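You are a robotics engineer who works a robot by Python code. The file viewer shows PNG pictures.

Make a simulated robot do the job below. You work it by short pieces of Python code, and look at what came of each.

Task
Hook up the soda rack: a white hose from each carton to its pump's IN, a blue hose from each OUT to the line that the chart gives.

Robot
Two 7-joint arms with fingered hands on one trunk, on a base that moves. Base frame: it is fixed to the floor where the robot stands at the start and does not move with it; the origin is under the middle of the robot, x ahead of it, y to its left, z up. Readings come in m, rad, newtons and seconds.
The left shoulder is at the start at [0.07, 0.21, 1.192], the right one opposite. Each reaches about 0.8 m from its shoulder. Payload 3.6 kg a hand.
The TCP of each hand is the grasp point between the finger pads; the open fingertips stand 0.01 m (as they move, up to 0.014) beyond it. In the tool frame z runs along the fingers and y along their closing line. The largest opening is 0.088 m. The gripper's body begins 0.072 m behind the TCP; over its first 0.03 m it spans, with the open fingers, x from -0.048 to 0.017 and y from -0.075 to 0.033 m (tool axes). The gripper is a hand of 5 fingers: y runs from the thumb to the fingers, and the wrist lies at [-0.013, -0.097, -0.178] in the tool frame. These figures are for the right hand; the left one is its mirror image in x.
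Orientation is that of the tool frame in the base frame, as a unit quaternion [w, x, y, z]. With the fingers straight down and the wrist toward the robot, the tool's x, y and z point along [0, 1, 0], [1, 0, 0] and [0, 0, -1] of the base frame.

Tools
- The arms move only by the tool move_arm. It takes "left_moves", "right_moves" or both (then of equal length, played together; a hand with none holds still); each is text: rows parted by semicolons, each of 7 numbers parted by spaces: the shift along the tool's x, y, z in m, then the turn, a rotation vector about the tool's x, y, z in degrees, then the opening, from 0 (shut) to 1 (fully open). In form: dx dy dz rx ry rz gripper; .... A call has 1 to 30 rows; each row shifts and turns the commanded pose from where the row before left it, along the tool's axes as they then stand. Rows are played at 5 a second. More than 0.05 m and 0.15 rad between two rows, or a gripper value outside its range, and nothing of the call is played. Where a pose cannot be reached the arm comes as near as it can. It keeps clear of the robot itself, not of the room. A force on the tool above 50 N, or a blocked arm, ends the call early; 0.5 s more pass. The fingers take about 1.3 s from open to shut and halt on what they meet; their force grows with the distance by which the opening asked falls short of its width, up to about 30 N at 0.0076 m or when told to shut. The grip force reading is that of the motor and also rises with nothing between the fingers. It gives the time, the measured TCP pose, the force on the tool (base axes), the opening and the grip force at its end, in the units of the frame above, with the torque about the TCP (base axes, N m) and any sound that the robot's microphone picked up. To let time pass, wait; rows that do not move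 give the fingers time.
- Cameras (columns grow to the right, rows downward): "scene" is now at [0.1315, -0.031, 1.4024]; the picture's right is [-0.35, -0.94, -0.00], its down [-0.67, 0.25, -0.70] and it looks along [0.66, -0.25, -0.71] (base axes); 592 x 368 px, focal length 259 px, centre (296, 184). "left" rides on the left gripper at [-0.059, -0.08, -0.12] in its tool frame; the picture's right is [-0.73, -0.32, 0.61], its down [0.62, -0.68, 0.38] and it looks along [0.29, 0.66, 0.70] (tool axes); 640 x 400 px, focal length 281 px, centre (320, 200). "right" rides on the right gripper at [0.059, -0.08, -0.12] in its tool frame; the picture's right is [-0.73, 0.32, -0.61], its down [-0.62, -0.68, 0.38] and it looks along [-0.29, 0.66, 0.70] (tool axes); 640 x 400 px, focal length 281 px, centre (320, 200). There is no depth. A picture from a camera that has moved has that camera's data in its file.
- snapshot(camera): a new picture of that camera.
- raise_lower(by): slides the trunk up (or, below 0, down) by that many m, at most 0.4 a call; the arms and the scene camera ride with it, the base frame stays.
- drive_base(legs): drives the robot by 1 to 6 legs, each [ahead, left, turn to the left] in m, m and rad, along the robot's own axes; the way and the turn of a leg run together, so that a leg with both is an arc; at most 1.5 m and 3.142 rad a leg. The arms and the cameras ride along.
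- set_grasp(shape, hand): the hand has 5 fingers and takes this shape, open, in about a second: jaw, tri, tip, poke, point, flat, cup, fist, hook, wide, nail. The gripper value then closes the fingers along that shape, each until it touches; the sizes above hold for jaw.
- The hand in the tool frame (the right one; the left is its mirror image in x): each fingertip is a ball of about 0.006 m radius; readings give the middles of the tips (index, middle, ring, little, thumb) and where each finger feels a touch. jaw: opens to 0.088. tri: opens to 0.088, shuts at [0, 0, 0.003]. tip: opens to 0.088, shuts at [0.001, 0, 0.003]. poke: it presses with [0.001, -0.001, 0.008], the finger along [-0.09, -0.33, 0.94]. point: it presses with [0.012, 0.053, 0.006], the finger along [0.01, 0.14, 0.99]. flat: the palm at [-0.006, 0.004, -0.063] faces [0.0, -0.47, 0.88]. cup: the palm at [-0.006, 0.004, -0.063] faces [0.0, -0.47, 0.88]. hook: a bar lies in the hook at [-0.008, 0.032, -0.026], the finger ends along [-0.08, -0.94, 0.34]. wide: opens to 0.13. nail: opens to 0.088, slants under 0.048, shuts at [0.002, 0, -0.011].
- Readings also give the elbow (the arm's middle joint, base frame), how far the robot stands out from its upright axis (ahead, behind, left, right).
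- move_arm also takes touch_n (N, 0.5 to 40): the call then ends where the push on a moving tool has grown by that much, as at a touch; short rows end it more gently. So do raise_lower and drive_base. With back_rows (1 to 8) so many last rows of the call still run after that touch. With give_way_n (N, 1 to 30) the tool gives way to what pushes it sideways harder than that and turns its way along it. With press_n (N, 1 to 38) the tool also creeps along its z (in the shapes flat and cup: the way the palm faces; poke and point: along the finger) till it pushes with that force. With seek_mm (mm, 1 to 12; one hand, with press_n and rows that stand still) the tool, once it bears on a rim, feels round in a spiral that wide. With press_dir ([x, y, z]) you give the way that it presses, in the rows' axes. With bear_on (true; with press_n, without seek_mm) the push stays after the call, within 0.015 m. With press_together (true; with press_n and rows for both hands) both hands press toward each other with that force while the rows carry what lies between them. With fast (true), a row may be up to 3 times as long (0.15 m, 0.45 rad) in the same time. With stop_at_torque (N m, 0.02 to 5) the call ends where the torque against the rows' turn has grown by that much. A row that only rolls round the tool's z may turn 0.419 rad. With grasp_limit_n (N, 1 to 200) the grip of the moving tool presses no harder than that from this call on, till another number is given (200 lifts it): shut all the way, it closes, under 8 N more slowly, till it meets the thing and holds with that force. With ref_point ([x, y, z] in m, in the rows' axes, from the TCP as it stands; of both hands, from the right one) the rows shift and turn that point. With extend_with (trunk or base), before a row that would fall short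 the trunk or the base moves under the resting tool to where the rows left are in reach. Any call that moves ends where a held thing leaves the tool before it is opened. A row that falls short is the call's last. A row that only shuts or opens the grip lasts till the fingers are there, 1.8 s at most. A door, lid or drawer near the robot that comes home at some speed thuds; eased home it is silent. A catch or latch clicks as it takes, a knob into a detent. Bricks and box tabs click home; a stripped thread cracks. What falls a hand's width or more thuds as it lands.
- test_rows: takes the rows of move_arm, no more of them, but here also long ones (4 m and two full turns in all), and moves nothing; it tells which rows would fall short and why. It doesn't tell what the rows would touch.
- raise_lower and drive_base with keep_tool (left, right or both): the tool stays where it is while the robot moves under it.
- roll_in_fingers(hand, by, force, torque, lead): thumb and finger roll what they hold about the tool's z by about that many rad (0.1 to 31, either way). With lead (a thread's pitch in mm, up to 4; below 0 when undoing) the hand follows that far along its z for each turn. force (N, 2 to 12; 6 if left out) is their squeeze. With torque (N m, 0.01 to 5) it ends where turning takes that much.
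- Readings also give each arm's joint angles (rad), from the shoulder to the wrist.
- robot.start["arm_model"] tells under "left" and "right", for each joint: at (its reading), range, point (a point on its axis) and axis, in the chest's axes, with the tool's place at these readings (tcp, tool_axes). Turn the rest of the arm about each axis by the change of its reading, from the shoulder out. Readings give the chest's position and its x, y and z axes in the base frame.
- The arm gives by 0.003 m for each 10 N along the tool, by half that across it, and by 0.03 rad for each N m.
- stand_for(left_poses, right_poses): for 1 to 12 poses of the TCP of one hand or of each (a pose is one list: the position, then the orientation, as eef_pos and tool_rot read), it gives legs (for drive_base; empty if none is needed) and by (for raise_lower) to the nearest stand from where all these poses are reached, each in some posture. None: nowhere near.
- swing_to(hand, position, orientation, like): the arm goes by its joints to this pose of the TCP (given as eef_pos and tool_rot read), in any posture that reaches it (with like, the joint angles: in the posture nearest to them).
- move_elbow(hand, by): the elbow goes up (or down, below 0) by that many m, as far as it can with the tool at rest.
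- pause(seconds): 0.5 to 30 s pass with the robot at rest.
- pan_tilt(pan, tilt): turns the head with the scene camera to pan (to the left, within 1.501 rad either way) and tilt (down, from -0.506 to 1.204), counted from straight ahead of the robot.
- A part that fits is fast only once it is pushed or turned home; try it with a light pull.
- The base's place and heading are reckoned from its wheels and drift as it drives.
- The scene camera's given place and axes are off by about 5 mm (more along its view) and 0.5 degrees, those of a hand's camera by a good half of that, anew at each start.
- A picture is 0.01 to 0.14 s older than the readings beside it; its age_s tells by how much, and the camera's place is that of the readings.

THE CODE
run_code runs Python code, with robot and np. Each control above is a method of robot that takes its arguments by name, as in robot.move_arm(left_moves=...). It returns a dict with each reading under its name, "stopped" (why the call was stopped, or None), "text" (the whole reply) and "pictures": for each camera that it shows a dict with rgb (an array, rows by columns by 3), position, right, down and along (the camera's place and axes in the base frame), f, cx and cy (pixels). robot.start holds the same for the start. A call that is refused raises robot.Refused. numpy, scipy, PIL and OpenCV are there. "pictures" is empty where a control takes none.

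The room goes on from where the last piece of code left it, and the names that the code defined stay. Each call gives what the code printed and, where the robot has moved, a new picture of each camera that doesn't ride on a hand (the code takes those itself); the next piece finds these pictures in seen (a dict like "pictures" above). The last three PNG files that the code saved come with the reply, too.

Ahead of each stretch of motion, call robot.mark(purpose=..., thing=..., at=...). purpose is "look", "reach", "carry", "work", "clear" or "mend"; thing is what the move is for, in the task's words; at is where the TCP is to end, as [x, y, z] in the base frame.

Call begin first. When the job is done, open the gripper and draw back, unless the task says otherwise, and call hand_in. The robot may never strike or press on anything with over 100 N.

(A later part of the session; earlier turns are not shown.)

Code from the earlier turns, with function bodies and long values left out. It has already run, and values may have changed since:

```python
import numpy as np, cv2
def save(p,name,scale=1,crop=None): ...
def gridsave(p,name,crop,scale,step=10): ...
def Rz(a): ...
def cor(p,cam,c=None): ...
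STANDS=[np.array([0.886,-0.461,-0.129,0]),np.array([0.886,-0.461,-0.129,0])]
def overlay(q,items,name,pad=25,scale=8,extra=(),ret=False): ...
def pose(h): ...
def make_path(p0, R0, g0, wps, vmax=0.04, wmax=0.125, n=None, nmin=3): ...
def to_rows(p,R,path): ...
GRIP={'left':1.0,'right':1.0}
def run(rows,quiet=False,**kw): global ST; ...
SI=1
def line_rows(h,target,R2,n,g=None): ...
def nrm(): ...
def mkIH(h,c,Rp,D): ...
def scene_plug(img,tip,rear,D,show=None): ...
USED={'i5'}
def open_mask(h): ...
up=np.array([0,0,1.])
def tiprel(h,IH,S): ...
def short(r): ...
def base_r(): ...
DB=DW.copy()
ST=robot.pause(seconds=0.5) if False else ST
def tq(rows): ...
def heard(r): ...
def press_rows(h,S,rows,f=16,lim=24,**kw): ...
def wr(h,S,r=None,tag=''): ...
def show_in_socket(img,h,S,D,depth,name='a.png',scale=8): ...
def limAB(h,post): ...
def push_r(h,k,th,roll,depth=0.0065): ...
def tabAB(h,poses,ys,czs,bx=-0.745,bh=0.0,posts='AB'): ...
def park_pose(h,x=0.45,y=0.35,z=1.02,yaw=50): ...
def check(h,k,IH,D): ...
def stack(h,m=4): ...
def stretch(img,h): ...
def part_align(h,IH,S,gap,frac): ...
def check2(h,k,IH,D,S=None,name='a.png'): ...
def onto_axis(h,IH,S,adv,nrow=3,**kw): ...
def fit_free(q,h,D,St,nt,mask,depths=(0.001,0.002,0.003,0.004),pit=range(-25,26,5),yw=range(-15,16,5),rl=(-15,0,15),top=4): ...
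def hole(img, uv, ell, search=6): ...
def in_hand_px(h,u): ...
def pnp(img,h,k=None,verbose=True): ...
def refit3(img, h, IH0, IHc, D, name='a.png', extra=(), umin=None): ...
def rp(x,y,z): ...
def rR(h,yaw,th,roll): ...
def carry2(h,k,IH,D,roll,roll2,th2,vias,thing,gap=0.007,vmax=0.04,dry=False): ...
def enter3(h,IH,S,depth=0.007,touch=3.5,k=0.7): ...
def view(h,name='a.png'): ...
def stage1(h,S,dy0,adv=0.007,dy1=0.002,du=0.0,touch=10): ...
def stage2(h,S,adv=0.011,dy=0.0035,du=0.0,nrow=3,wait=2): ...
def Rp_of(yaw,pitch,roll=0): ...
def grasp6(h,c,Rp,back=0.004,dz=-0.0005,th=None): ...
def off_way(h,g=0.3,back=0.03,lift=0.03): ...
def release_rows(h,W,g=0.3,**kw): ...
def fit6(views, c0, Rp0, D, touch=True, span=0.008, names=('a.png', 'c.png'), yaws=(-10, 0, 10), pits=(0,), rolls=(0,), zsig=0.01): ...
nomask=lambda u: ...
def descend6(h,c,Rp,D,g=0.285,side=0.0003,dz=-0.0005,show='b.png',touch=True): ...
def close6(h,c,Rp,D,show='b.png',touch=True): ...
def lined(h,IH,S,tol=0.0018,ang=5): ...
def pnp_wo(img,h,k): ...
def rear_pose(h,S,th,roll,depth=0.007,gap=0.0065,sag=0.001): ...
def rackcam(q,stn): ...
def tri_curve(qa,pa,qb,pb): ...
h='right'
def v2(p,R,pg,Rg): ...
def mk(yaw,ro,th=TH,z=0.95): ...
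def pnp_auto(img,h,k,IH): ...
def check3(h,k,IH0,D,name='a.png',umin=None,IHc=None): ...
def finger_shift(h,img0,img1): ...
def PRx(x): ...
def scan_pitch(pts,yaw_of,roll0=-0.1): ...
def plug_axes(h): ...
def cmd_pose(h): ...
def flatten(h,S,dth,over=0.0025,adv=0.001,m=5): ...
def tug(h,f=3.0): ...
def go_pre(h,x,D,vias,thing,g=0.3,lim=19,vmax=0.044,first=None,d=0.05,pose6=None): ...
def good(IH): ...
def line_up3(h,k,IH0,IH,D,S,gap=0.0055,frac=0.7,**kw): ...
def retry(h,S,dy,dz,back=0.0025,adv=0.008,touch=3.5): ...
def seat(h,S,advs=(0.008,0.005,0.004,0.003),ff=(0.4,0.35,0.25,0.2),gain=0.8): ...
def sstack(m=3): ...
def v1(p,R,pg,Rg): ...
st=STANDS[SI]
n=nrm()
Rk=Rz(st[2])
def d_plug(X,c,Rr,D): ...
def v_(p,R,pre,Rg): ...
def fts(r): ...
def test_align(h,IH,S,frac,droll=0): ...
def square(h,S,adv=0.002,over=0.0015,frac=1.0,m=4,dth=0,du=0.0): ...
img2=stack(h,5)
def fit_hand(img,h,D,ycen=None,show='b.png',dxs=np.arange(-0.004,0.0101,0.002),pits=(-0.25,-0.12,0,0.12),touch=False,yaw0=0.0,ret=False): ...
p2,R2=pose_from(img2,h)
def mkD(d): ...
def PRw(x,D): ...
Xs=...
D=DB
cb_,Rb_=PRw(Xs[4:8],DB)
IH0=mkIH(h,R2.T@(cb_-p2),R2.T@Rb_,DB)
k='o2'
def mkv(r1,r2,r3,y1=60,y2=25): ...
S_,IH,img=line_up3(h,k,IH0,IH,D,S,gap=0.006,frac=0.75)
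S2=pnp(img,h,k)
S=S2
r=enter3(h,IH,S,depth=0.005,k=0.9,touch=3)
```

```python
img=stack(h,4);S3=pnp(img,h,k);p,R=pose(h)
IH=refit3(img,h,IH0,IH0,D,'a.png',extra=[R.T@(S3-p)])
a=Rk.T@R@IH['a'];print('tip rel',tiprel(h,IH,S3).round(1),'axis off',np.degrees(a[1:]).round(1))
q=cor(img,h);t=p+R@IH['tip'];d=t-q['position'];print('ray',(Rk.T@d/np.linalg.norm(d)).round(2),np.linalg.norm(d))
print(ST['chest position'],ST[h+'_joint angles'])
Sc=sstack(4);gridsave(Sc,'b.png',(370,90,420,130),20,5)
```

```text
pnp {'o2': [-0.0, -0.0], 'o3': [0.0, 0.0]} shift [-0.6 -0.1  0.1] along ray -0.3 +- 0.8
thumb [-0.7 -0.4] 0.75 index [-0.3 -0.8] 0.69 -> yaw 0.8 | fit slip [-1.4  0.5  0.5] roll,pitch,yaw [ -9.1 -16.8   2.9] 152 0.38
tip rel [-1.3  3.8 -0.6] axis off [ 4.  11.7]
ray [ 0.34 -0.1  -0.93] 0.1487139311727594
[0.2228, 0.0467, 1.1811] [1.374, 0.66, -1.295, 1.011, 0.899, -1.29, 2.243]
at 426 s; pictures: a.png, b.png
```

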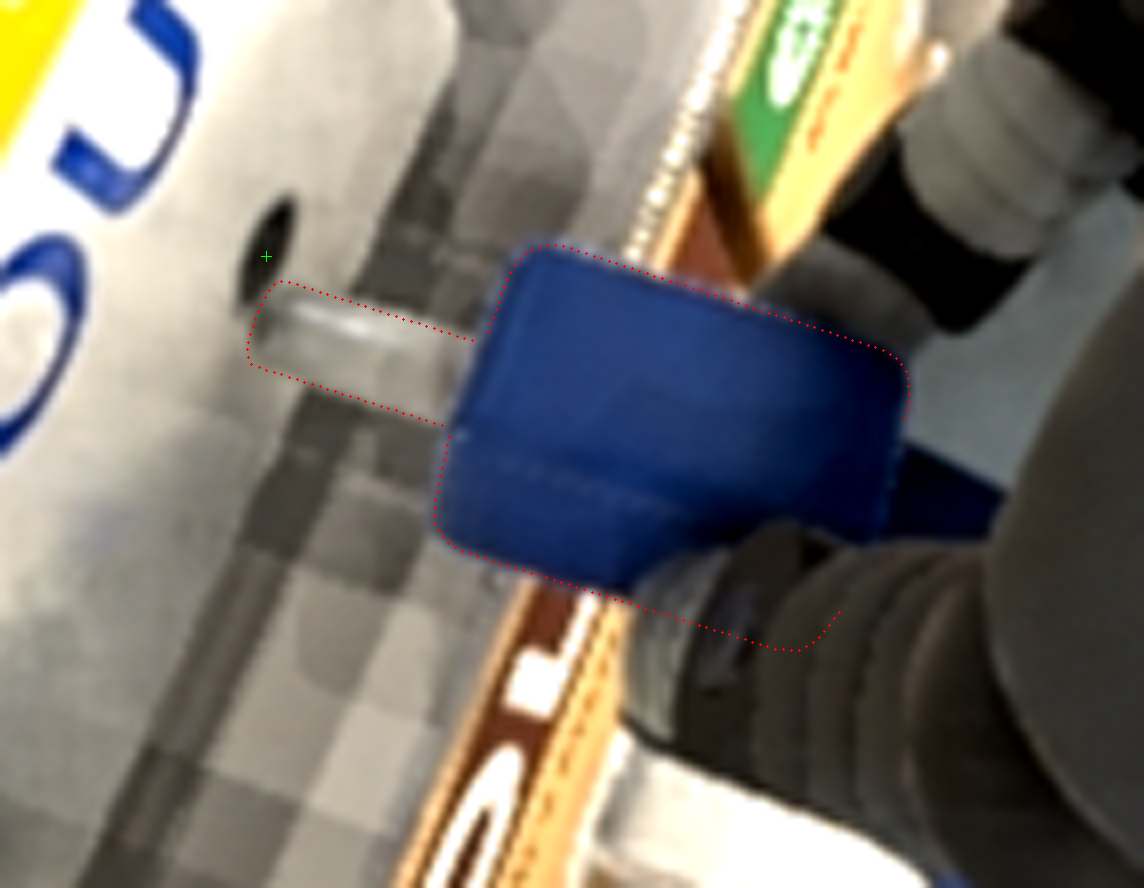

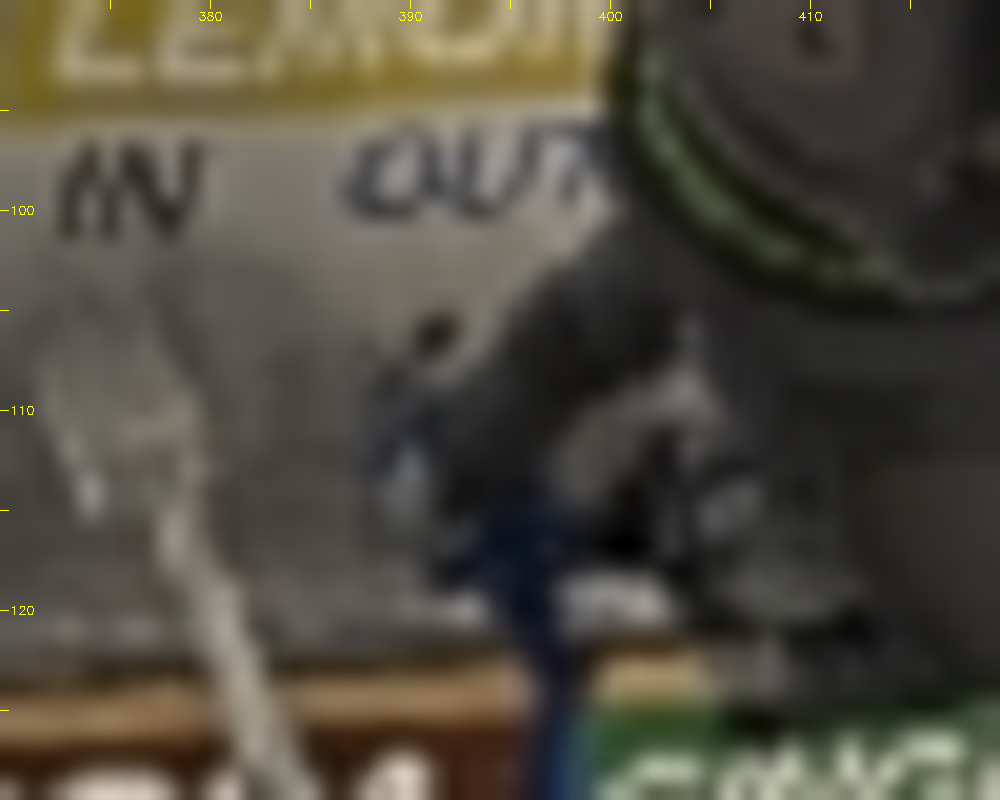

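```python
def measure(h,k,IH0,D,name='a.png',m=3,use=True):
    img=stack(h,m);p,R=pose(h);S3=(pnp if use else pnp_wo)(img,h,k)
    IH=refit3(img,h,IH0,IH0,D,name,extra=[R.T@(S3-p)])
    a=Rk.T@R@IH['a'];print('tip rel',tiprel(h,IH,S3).round(1),'axis off',np.degrees(a[1:]).round(1),'tilt',round(np.degrees(np.arcsin(R[:,2]@nrm())),1));return S3,IH,img
def nudge(h,d,m=2,**kw):
    p,R=pose(h);t=p+Rk@(np.array(d)*1e-3);r=run(line_rows(h,t,R,m),quiet=True,**kw);print('nudge',d,'got',(Rk.T@(pose(h)[0]-p)*1e3).round(1),'F',(Rk.T@np.array(r[h+'_contact_force'])).round(1),r['stopped'] and r['stopped'][:20]);return r
robot.mark(purpose='mend',thing='blue hose into the LEMON pump OUT',at=(pose(h)[0]+n*0.014).tolist())
nudge(h,[-3,-1.5,2.5])
S3,IH,img=measure(h,k,IH0,D)
Sc=sstack(4);gridsave(Sc,'b.png',(370,90,420,130),20,5)
```

```text
nudge [-3, -1.5, 2.5] got [-1.  -2.1  5. ] F [-0.5  0.  -0.1] None
pnp {'o2': [-0.0, -0.0], 'o3': [-0.0, 0.0]} shift [-0.6 -0.1  0. ] along ray -0.2 +- 0.8
thumb [ 0.2 -0.2] 0.71 index [ 1.2 -0.4] 0.7 -> yaw 2.1 | fit slip [-0.6  0.3  0.6] roll,pitch,yaw [ -8.4 -19.6   2. ] 155 0.38
tip rel [-3.2  1.4  5.1] axis off [ 2.3 14. ] tilt 32.7
at 427 s; pictures: scene, a.png, b.png
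```

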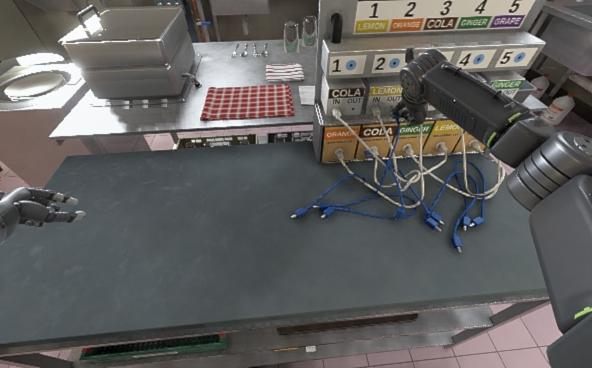

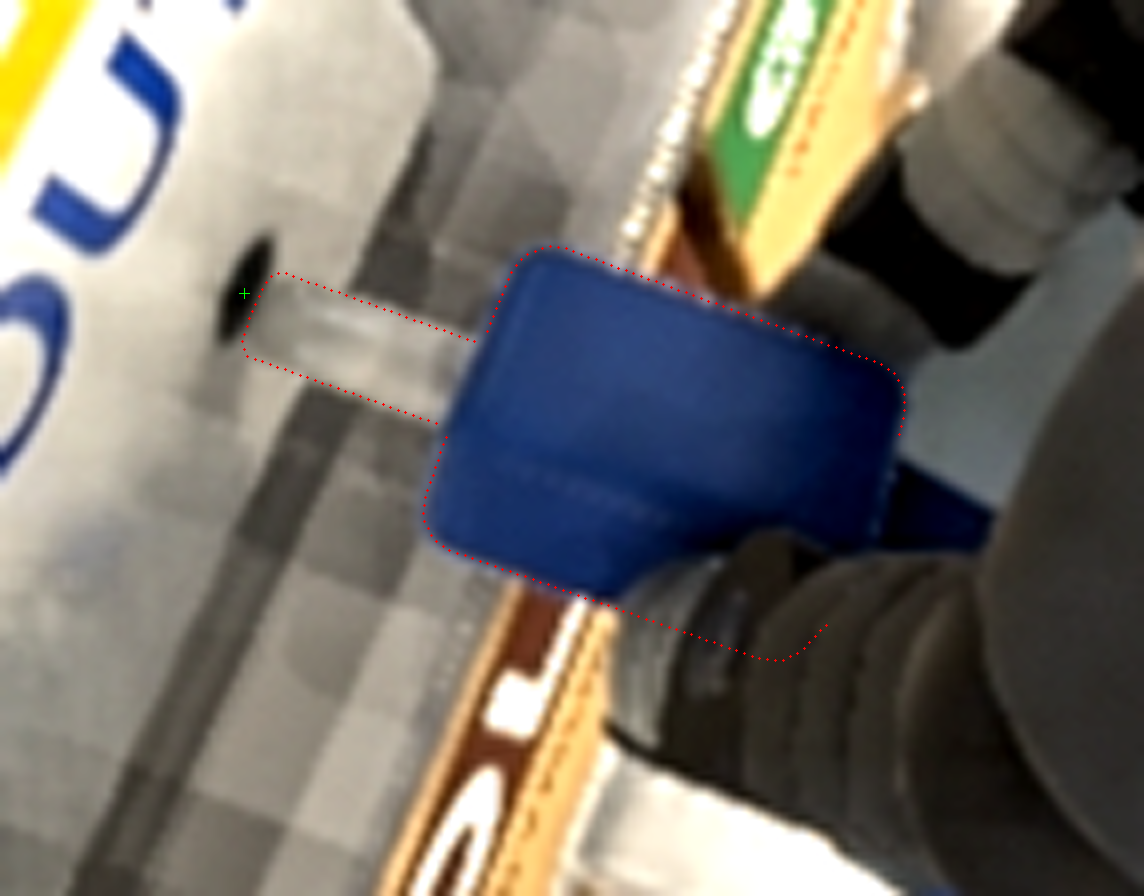

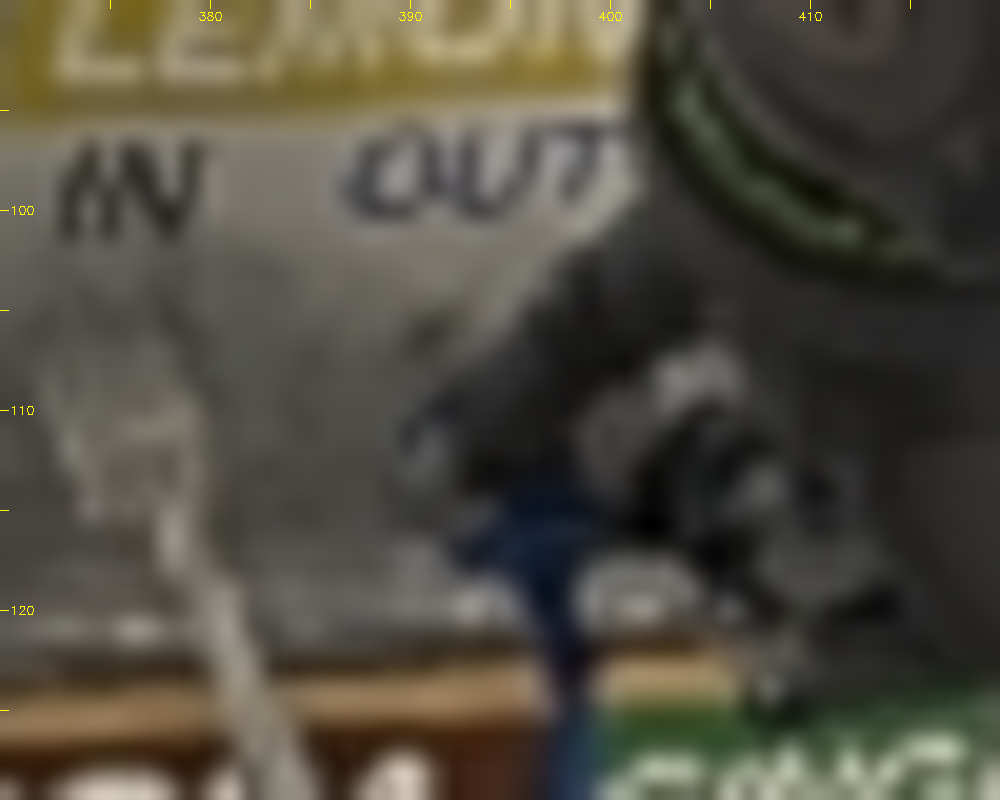

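```python
S=S3
p,R=pose(h);lat=Rk@np.array([0,-0.0013,-0.0012])
r=run({h:to_rows(p,R,[(p+lat+n*d,R,0) for d in (0.001,0.003,0.005,0.007)])},quiet=True,touch_n=2.5);r['stopped']=(r['stopped'] or 'ran through')[:18];wr(h,S,r,'enter');print(tiprel(h,IH,S).round(1),(Rk.T@(pose(h)[0]-p)*1e3).round(1))
img=stack(h,3);gridsave(stretch(img,h),'a.png',(225,200,340,285),9,5)
Sc=sstack(4);gridsave(Sc,'b.png',(370,90,420,130),20,5)
```

```text
enter stopped in row 4 ( pinch rel [-31.4  -5.3  -7.4] F [-1.9  0.1 -0.3] Ftool [-1.8 -0.  -0.8] M [-0.06 -0.01 -0.03] gf 19.5 [[0.0, 9.4, 4.1], [-0.7, -14.0, 3.0]] []
[ 2.1 -1.7  4.1] [ 5.3 -3.2 -1. ]
at 429 s; pictures: scene, a.png, b.png
```

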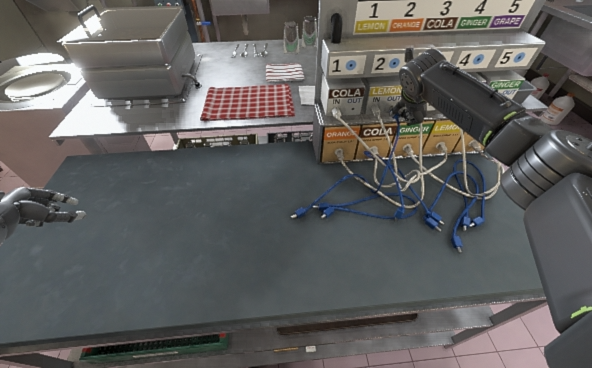

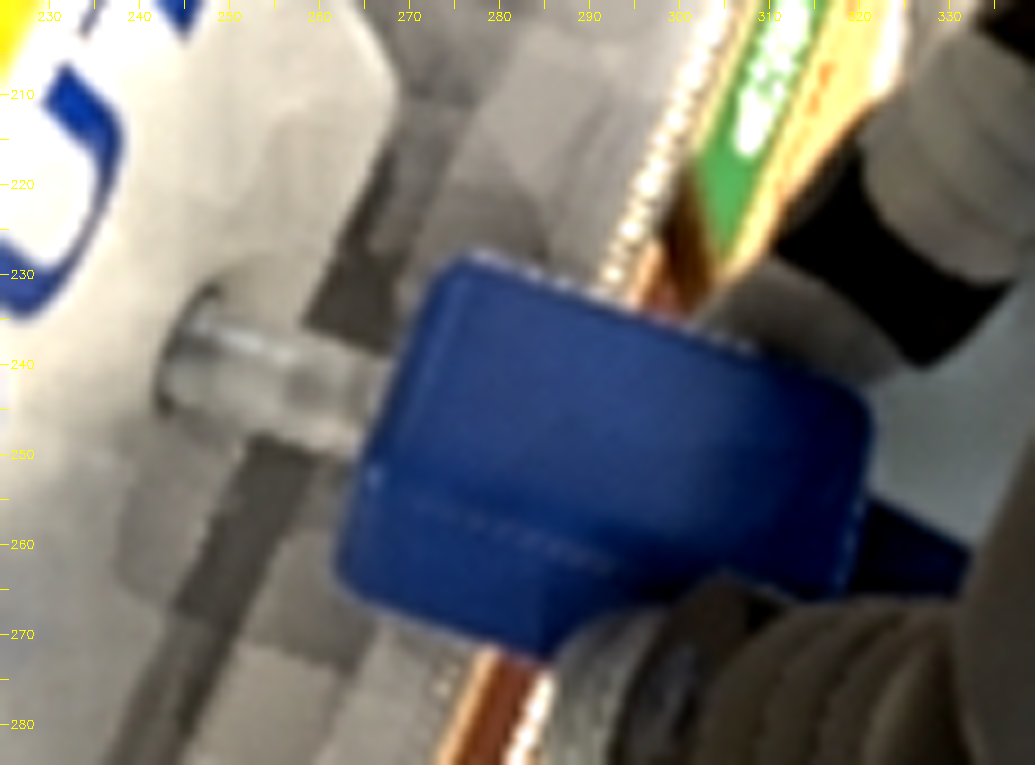

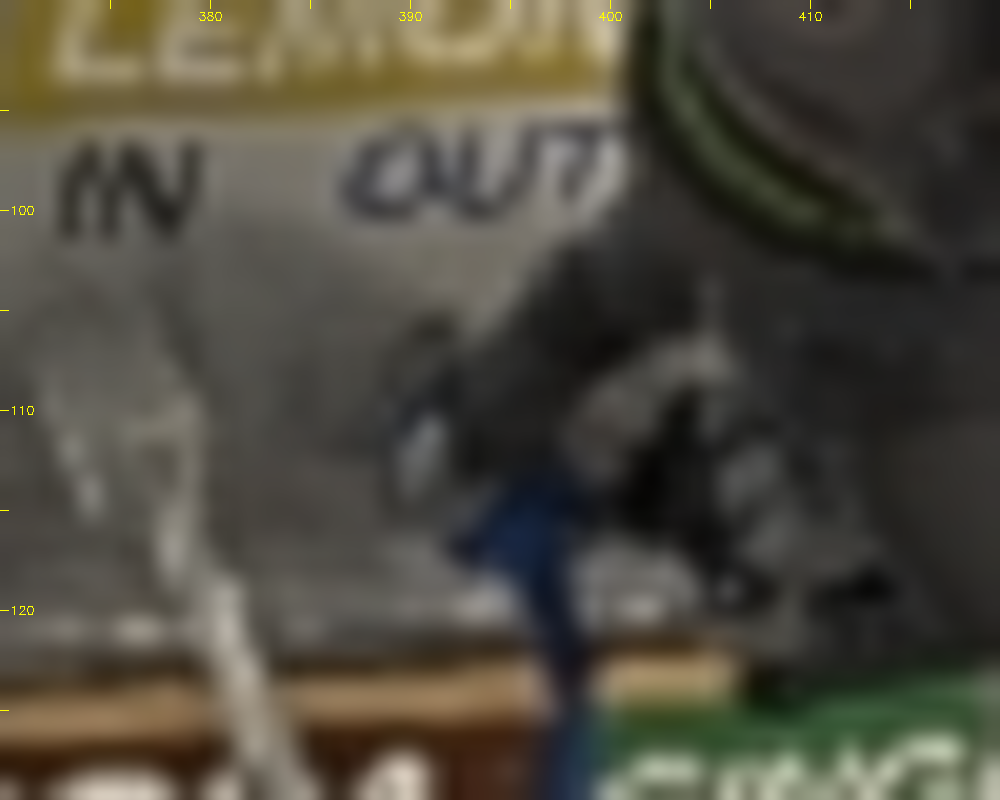

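```python
robot.mark(purpose='work',thing='blue hose into the LEMON pump OUT',at=(pose(h)[0]+n*0.012+up*0.007).tolist())
r=flatten(h,S,13,over=0.002,adv=0.002)
img=stack(h,2);gridsave(stretch(img,h),'a.png',(225,200,340,285),9,5)
```

```text
pinch lateral move [2.  0.5 7. ]
flatten None pinch rel [-30.9  -3.2  -0.6] F [-4.   0.7 -2.9] Ftool [-4.9  0.4 -0.7] M [ 0.06  0.01 -0.04] gf 18.7 [[0.4, 9.9, 4.2], [0.1, -13.1, 2.9]] []
  tilt 45.0 0.0052
at 430 s; pictures: scene, a.png
```

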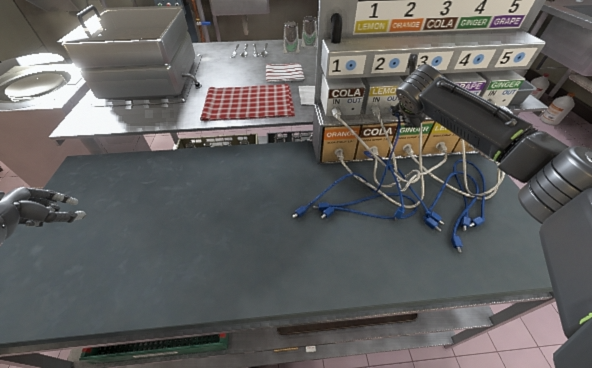

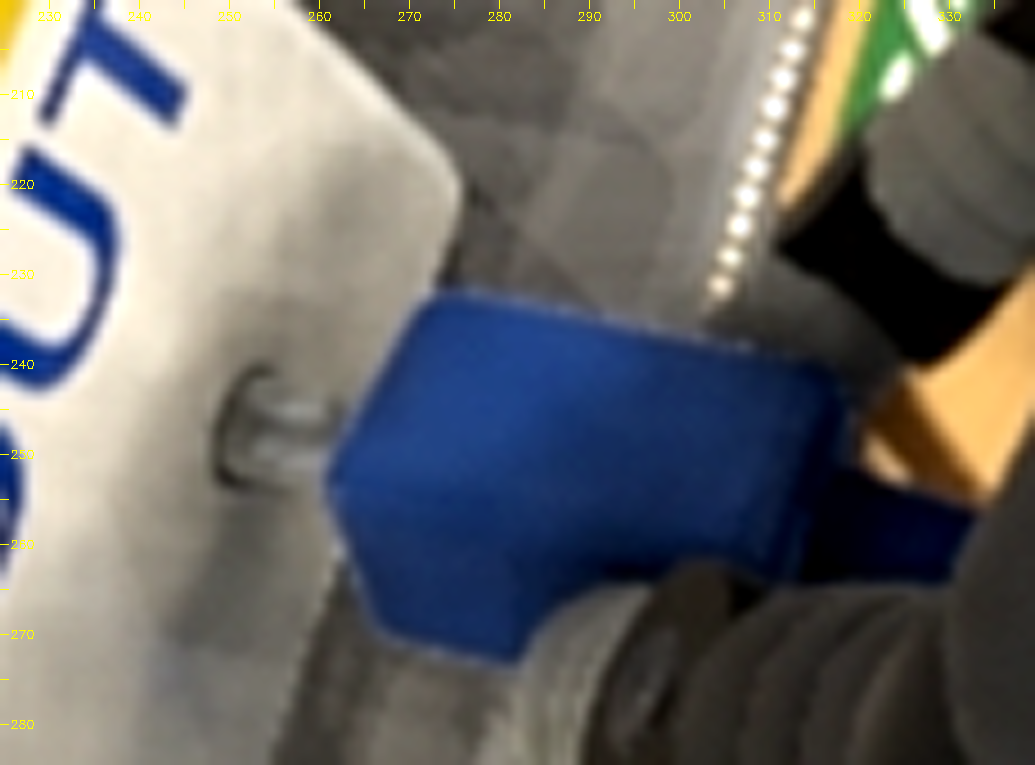

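```python
ok=seat(h,S);print(ok)
def view2(h,name='a.png'):
    img=stack(h,2);gridsave(stretch(img,h),name,(225,200,345,285) if h=='right' else (295,200,415,285),8,5);return img
view2(h)
```

```text
seat None pinch rel [-25.9  -2.1   0.6] F [-8.  -1.4 -4.2] Ftool [-8.   2.8 -3.3] M [ 0.02 -0.05 -0.01] gf 19.1 [[0.4, 9.9, 4.2], [0.1, -13.1, 2.9]] []
seat None pinch rel [-22.1  -1.4  -0.4] F [-13.7  -3.2  -4.4] Ftool [-11.7   4.5  -7.7] M [-0.02 -0.04 -0.02] gf 19.0 [[0.4, 9.9, 4.2], [-1.8, -13.3, 2.1]] []
seat None pinch rel [-17.3  -0.1  -0.2] F [-14.4  -6.1  -2.1] Ftool [ -9.9   6.4 -10.4] M [-0.03  0.03  0.02] gf 19.0 [[-0.2, 10.8, 3.7], [-2.4, -12.4, 1.9]] ['heard: snap']
True
at 433 s; pictures: scene, a.png
```

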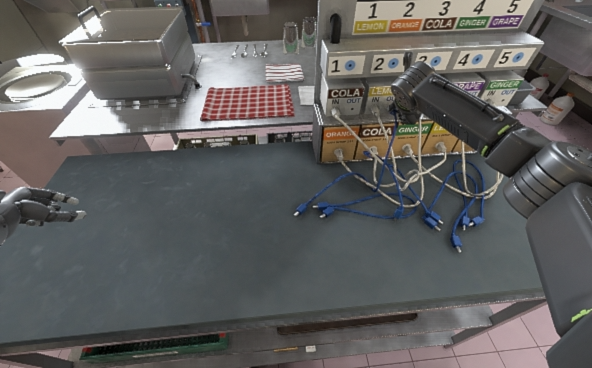

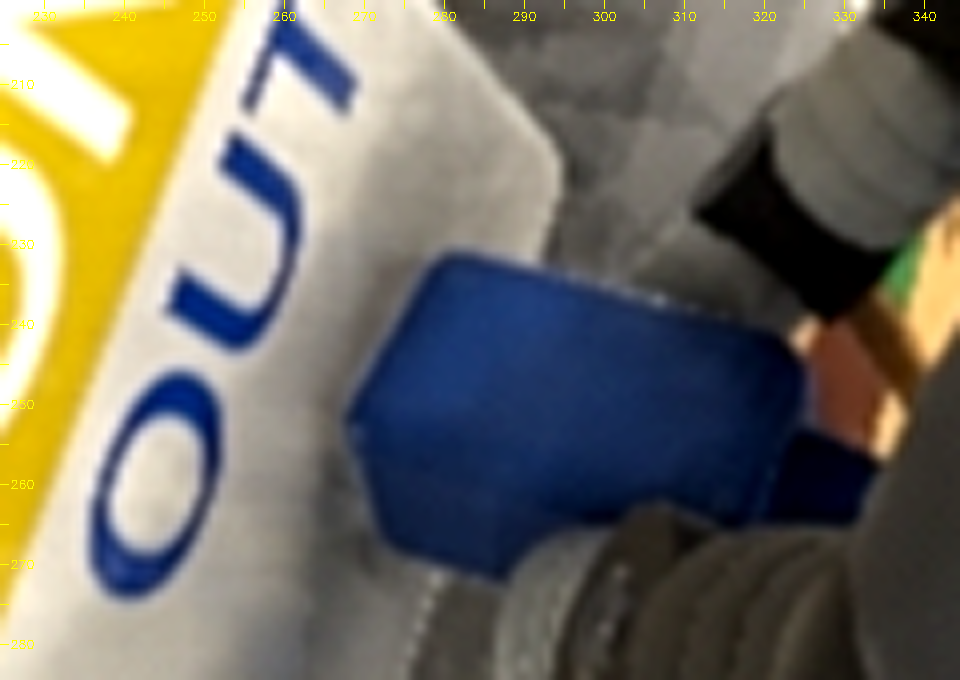

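```python
tug(h,f=7);USED.add('o2')
S0=sstack(4);gridsave(S0,'a.png',(280,100,500,260),5)
gridsave(S0,'b.png',(285,190,355,230),16,5)
```

```text
tug: moved mm -2.1 F [-0.3 -2.4  1. ] []
at 434 s; pictures: scene, a.png, b.png
```

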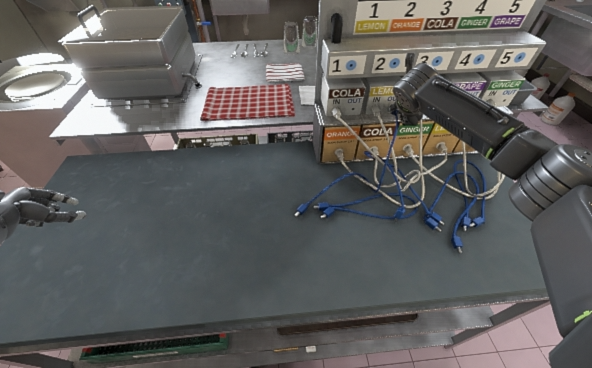

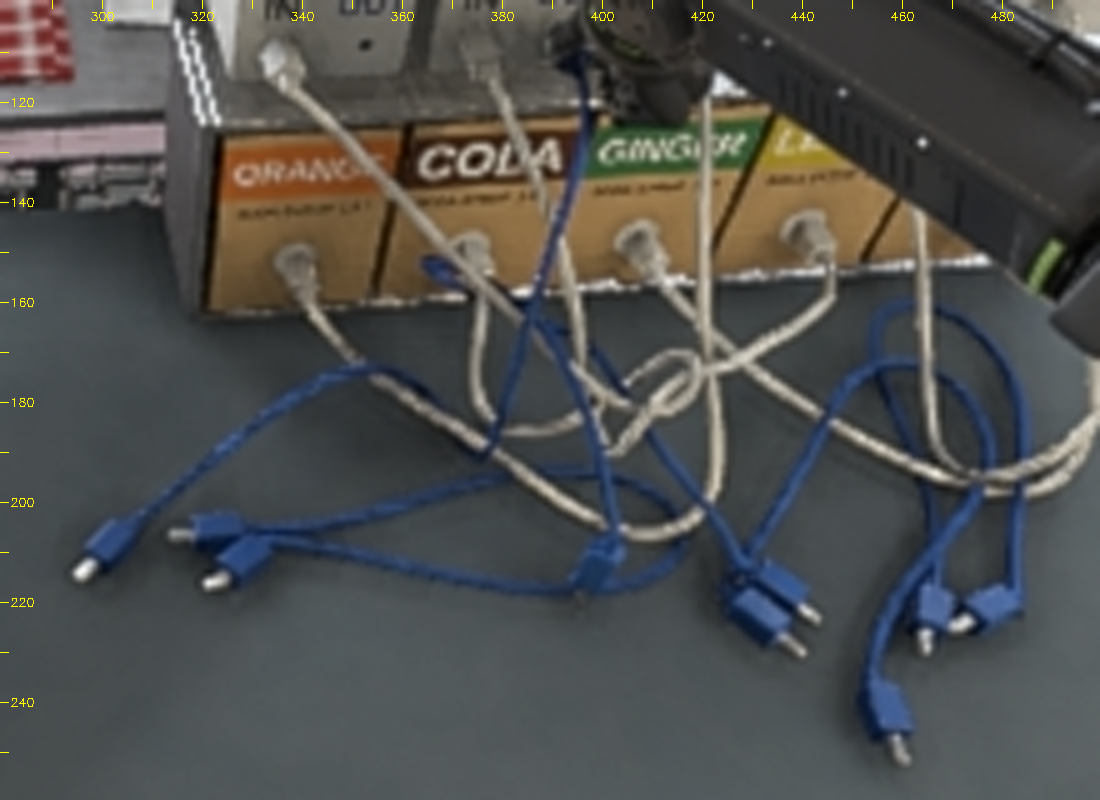

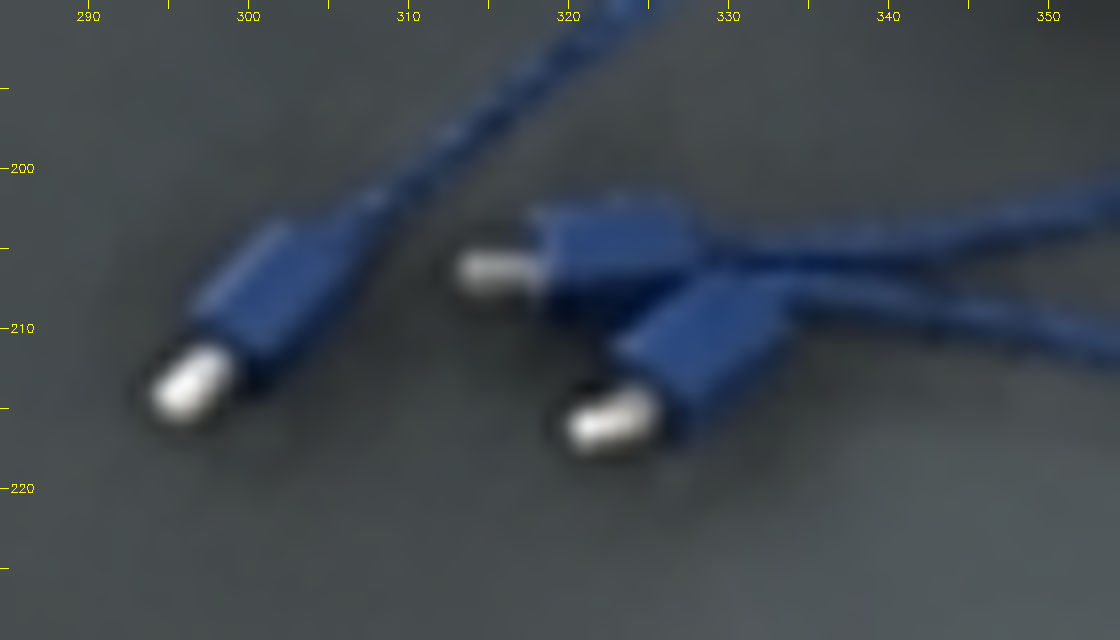

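```python
def tug(h,f=3.5):
    n=nrm();p,R=pose(h);Rk=Rz(STANDS[SI][2]);F=Rk.T@np.array(ST[h+'_contact_force'])
    d=np.r_[-np.clip((-F[0]+f)/1600,0.002,0.013),np.clip(F[1:]/1400,-0.004,0.004)]
    r=run(line_rows(h,p+Rk@d,R,2),quiet=True);dd=(pose(h)[0]-p)@n;F2=Rk.T@np.array(r[h+'_contact_force'])
    print('tug: moved mm',round(dd*1e3,1),'F',F2.round(1),heard(r));return dd,F2[0]
tug(h,4)
xr_=scene_plug(S0,(313,206.5),(328,205),DB);xf_=scene_plug(S0,(320,217),(332.5,207.5),DB);xl_=scene_plug(S0,(294.3,215.5),(305,204.5),DB)
overlay(cor(S0,'scene'),[(x_[[0,1,3]],Rz(x_[2]),DB) for x_ in (xr_,xf_,xl_)],'a.png',10,16)
for a_,b_,nm in ((xr_,xf_,'B2r'),(xf_,xr_,'B2f')):
    Ra=Rz(a_[2]);ca=a_[[0,1,3]]
    for al in (-0.004,0,0.004):
        print(nm,al,[round((d_plug(ca+Ra@[al,s*0.0175,0],b_[[0,1,3]],Rz(b_[2]),DB)-0.0055)*1e3,1) for s in (1,-1)],'(thumb,finger)')
```

```text
tug: moved mm -0.6 F [ 5.2 -0.9 -1.6] []
scene plug [ 0.7655 -0.1581  1.4491] -> [ 0.7611 -0.1601  1.3696  0.7987] 78.5 0.15 17 rack frame [-0.181  0.301  0.799]
scene plug [ 0.7421 -0.1638  2.0423] -> [ 0.7411 -0.1694  2.05    0.7987] 117.5 0.26 16 rack frame [-0.199  0.288  0.799]
scene plug [ 0.7682 -0.0942  2.2251] -> [ 0.7677 -0.0987  2.1935  0.7987] 125.7 0.21 20 rack frame [-0.183  0.362  0.799]
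B2r -0.004 [np.float64(-7.9), np.float64(19.3)] (thumb,finger)
B2r 0 [np.float64(-5.4), np.float64(21.8)] (thumb,finger)
B2r 0.004 [np.float64(-2.9), np.float64(24.3)] (thumb,finger)
B2f -0.004 [np.float64(18.1), np.float64(-12.2)] (thumb,finger)
B2f 0 [np.float64(19.9), np.float64(-9.7)] (thumb,finger)
B2f 0.004 [np.float64(21.1), np.float64(-7.2)] (thumb,finger)
at 435 s; pictures: scene, a.png
```

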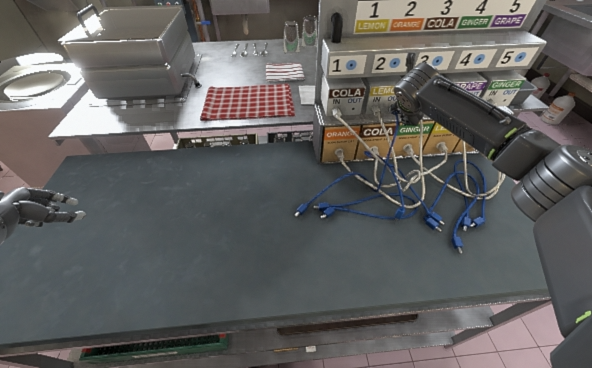

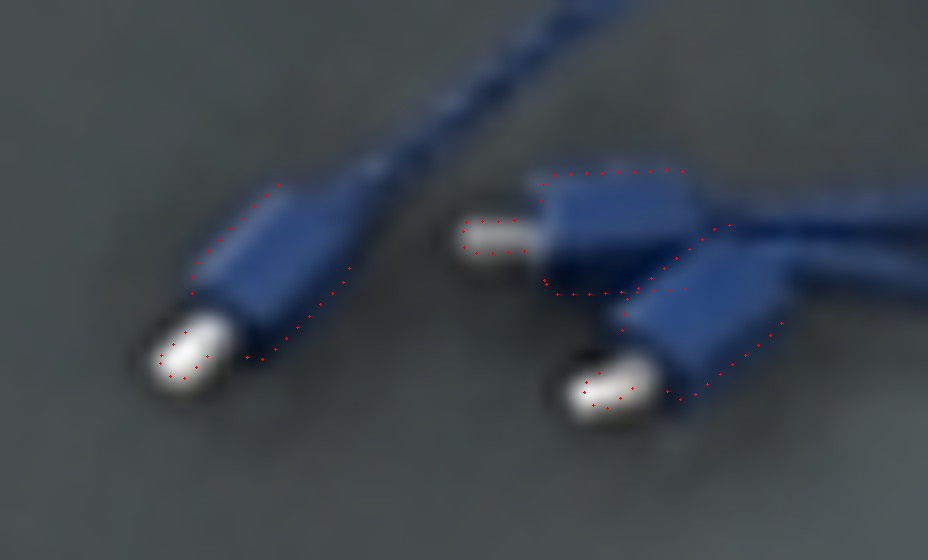

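```python
TH=45;x=xr_
Rf=Rz(x[2])
def mkv(r1,r2):
    def v(p,R,pre,Rg):
        return off_way(h,0.28,0.035,0.015)+[(rp(-0.14,0.11,1.0),rR(h,10,45,r1),0.28),(rp(-0.195,0.21,0.92),rR(h,55,45,r2),0.29)]
    return v
robot.mark(purpose='clear',thing='blue hose in the LEMON pump',at=rp(-0.14,0.11,1.0).tolist())
img=go_pre(h,x,DB,[mkv(25,12),mkv(40,25)],'blue hose for COLA',g=0.28,first=0.27,pose6=(x[[0,1,3]]+Rf@[0.012,0,0],Rf))
img=stack(h,3);S1=sstack(2)
c1,Rp1=fit6([(cor(img,h),open_mask(h),1),(cor(S1,'scene'),nomask,0.15)],x[[0,1,3]],Rz(x[2]),DB,rolls=(-10,0,10),yaws=(-10,0,10),pits=(0,),names=('a.png',None),span=0.005)
cf,Rpf=fit6([(cor(img,h),open_mask(h),1),(cor(S1,'scene'),nomask,0.15)],xf_[[0,1,3]],Rz(xf_[2]),DB,rolls=(-10,0,10),yaws=(-10,0,10),pits=(0,),names=('c.png',None),span=0.005)
```

```text
18 every row is in reach
None [1.145, 0.96, -1.721, 1.637, 0.798, -0.141, 1.534] []
-14.64 [-0.1826  0.3014  0.8   ] yaw,pitch,roll [87.9  2.8  7.6] 0.3 99
-14.64 [-0.1826  0.3014  0.8   ] yaw,pitch,roll [87.9  2.8  7.7] 0.31 99
-14.64 [-0.1826  0.3014  0.8   ] yaw,pitch,roll [88.   2.8  7.6] 0.31 99
-15.99 [-0.2032  0.2899  0.7993] yaw,pitch,roll [125.2   0.7   4.1] 0.19 93
-15.98 [-0.2033  0.2899  0.7994] yaw,pitch,roll [125.    0.8   4.6] 0.19 92
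-15.98 [-0.2033  0.2899  0.7994] yaw,pitch,roll [125.    0.8   4.5] 0.19 92
at 440 s; pictures: scene, b.png, a.png, c.png
```

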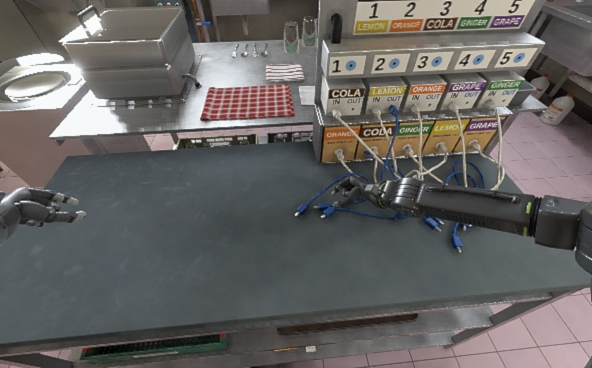

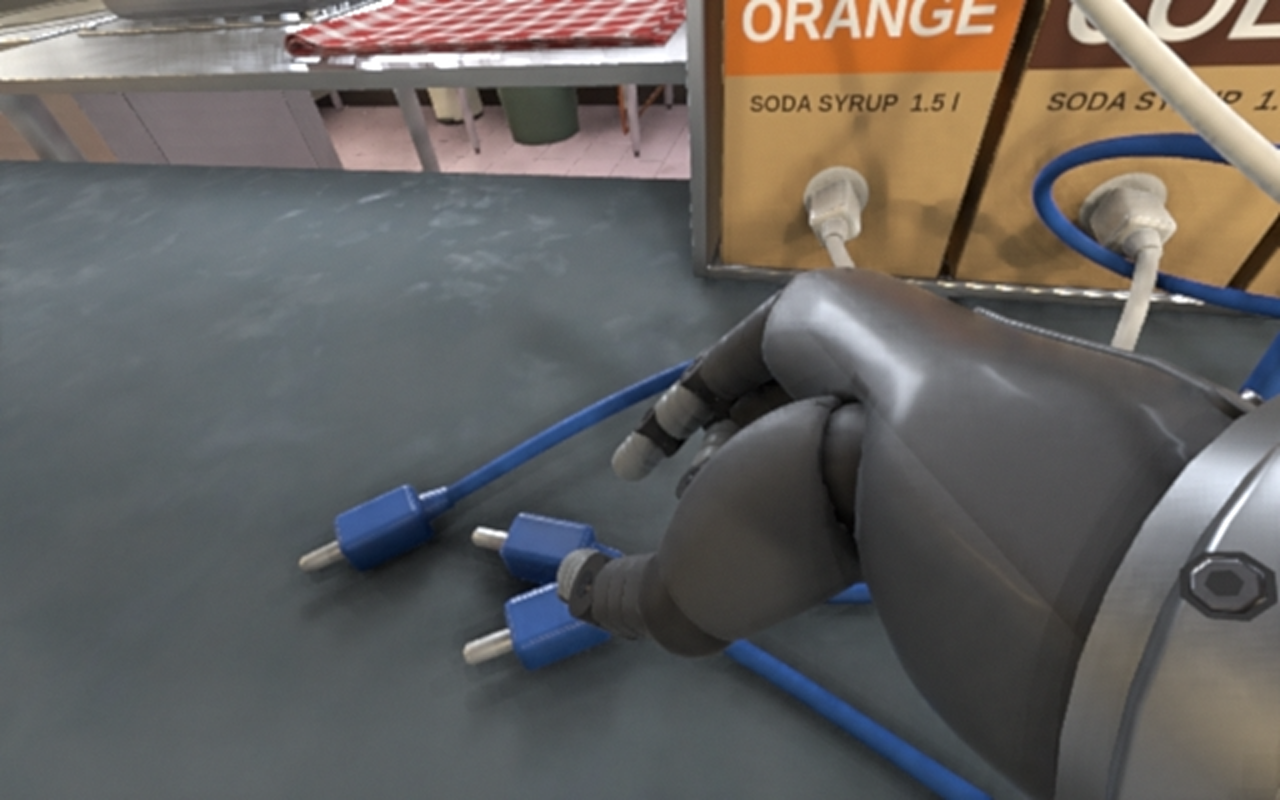

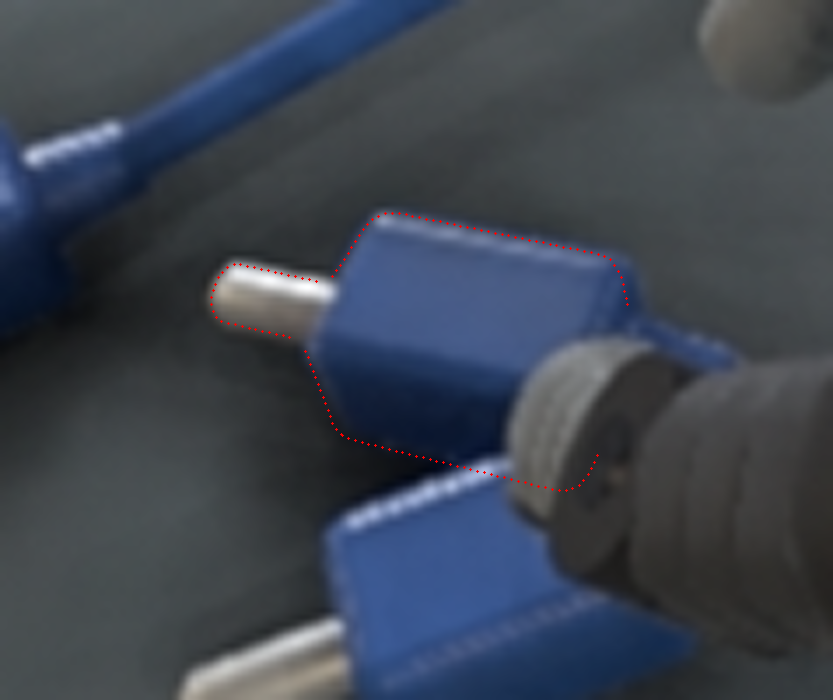

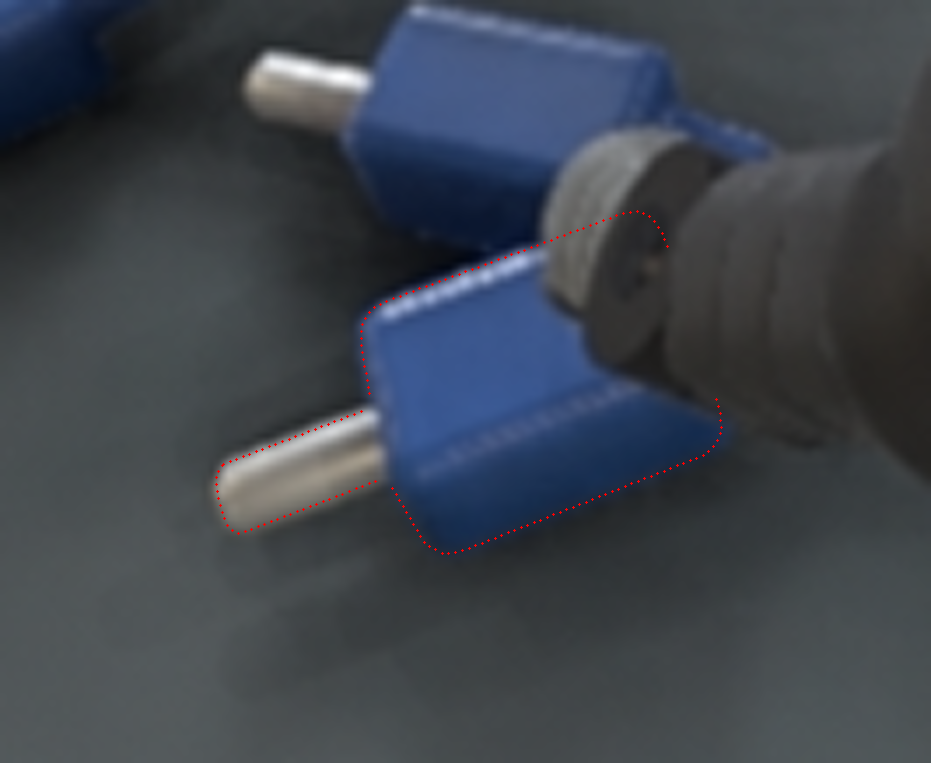

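```python
Rf=Rz(np.radians(88)+st[2]);c1[2]=0.7990
def G(al,dz,g,side=0.0):
    pg,Rg=grasp6(h,c1,Rf,back=-al,dz=dz);return (pg+Rg[:,1]*side,Rg,g)
p,R=pose(h)
path=make_path(p,R,GRIP[h],[G(0.013,0.018,0.26),G(0.014,0.001,0.27)],vmax=0.016)+[G(0.011,0.0007,0.36,-0.001),G(0.006,0.0005,0.42,-0.001),G(0.001,0.0003,0.42,-0.001),G(-0.0025,0.0003,0.38,0)]
rows={h:to_rows(p,R,path)};print(len(path),tq(rows))
r=run(rows,quiet=True);short(r);p,R=pose(h);print('err',(Rf.T@(p-path[-1][0])*1e3).round(1),r[h+'_contact_force'],r.get(h+'_touch'),r['stopped'])
img=stack(h,3)
c2_,Rp2=fit6([(cor(img,h),open_mask(h),1)],c1,Rf,DB,rolls=(0,),yaws=(-10,0,10),pits=(0,),names=('a.png',None),span=0.006)
print('pinch in plug frame',(Rp2.T@(p+R@[0,-0.001,0.003]-c2_)*1e3).round(1))
```

```text
10 every row is in reach
err [-0.6 -0.2  0.4] [1.0, 0.7, 2.2] [None, None, [-0.0259, -0.0036, -0.0294], None, [-0.0042, -0.0279, -0.0142]] None
-14.66 [-0.1842  0.29    0.801 ] yaw,pitch,roll [88.4 -2.1 23.9] 0.35 67
-13.15 [-0.1839  0.2916  0.8018] yaw,pitch,roll [85.   6.4 25.1] 0.28 51
-3.31 [-0.1828  0.2616  0.8003] yaw,pitch,roll [ 89.    0.9 -16.7] 0.39 38
pinch in plug frame [ 8.3 -1.  -1.3]
at 443 s; pictures: scene, a.png
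```

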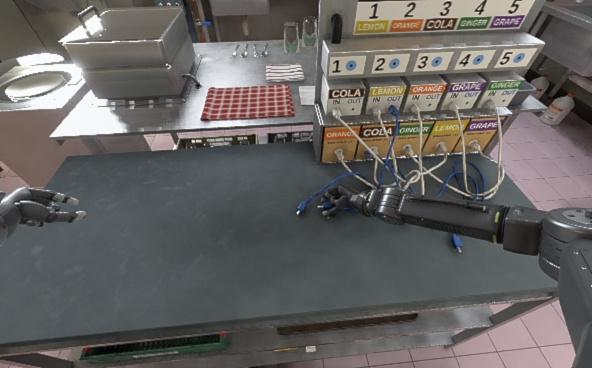

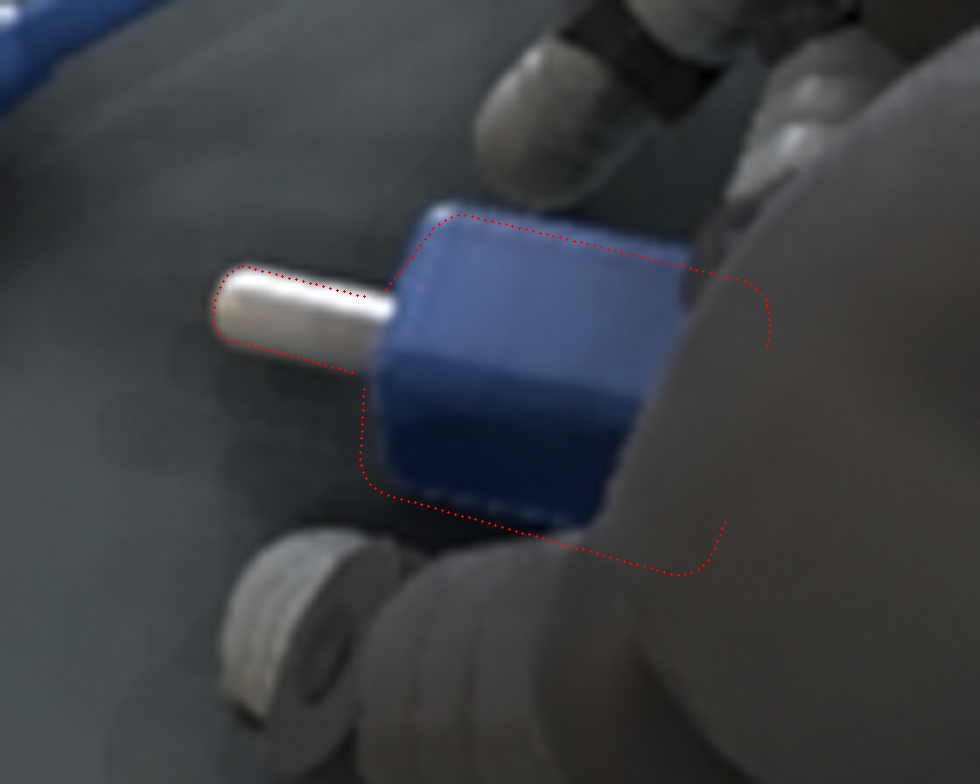

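```python
S1=sstack(4);gridsave(S1,'b.png',(300,180,370,230),15,5)
gridsave(img,'c.png',(220,190,400,350),6,10)
c2_,Rp2=fit6([(cor(img,h),open_mask(h),1)],rp(-0.183,0.287,0.799),Rf,DB,rolls=(0,),yaws=(-5,0,5),pits=(0,),names=('a.png',None),span=0.003)
print('pinch in plug frame',(Rp2.T@(p+R@[0,-0.001,0.003]-c2_)*1e3).round(1))
```

```text
-16.11 [-0.1824  0.2901  0.8002] yaw,pitch,roll [92.8 -4.  -7.2] 0.23 76
-16.11 [-0.1824  0.29    0.8002] yaw,pitch,roll [92.8 -4.1 -7.2] 0.23 76
-16.11 [-0.1824  0.2901  0.8002] yaw,pitch,roll [92.7 -4.  -7.1] 0.23 76
pinch in plug frame [ 8.3  0.9 -0.9]
at 443 s; pictures: b.png, c.png, a.png
```

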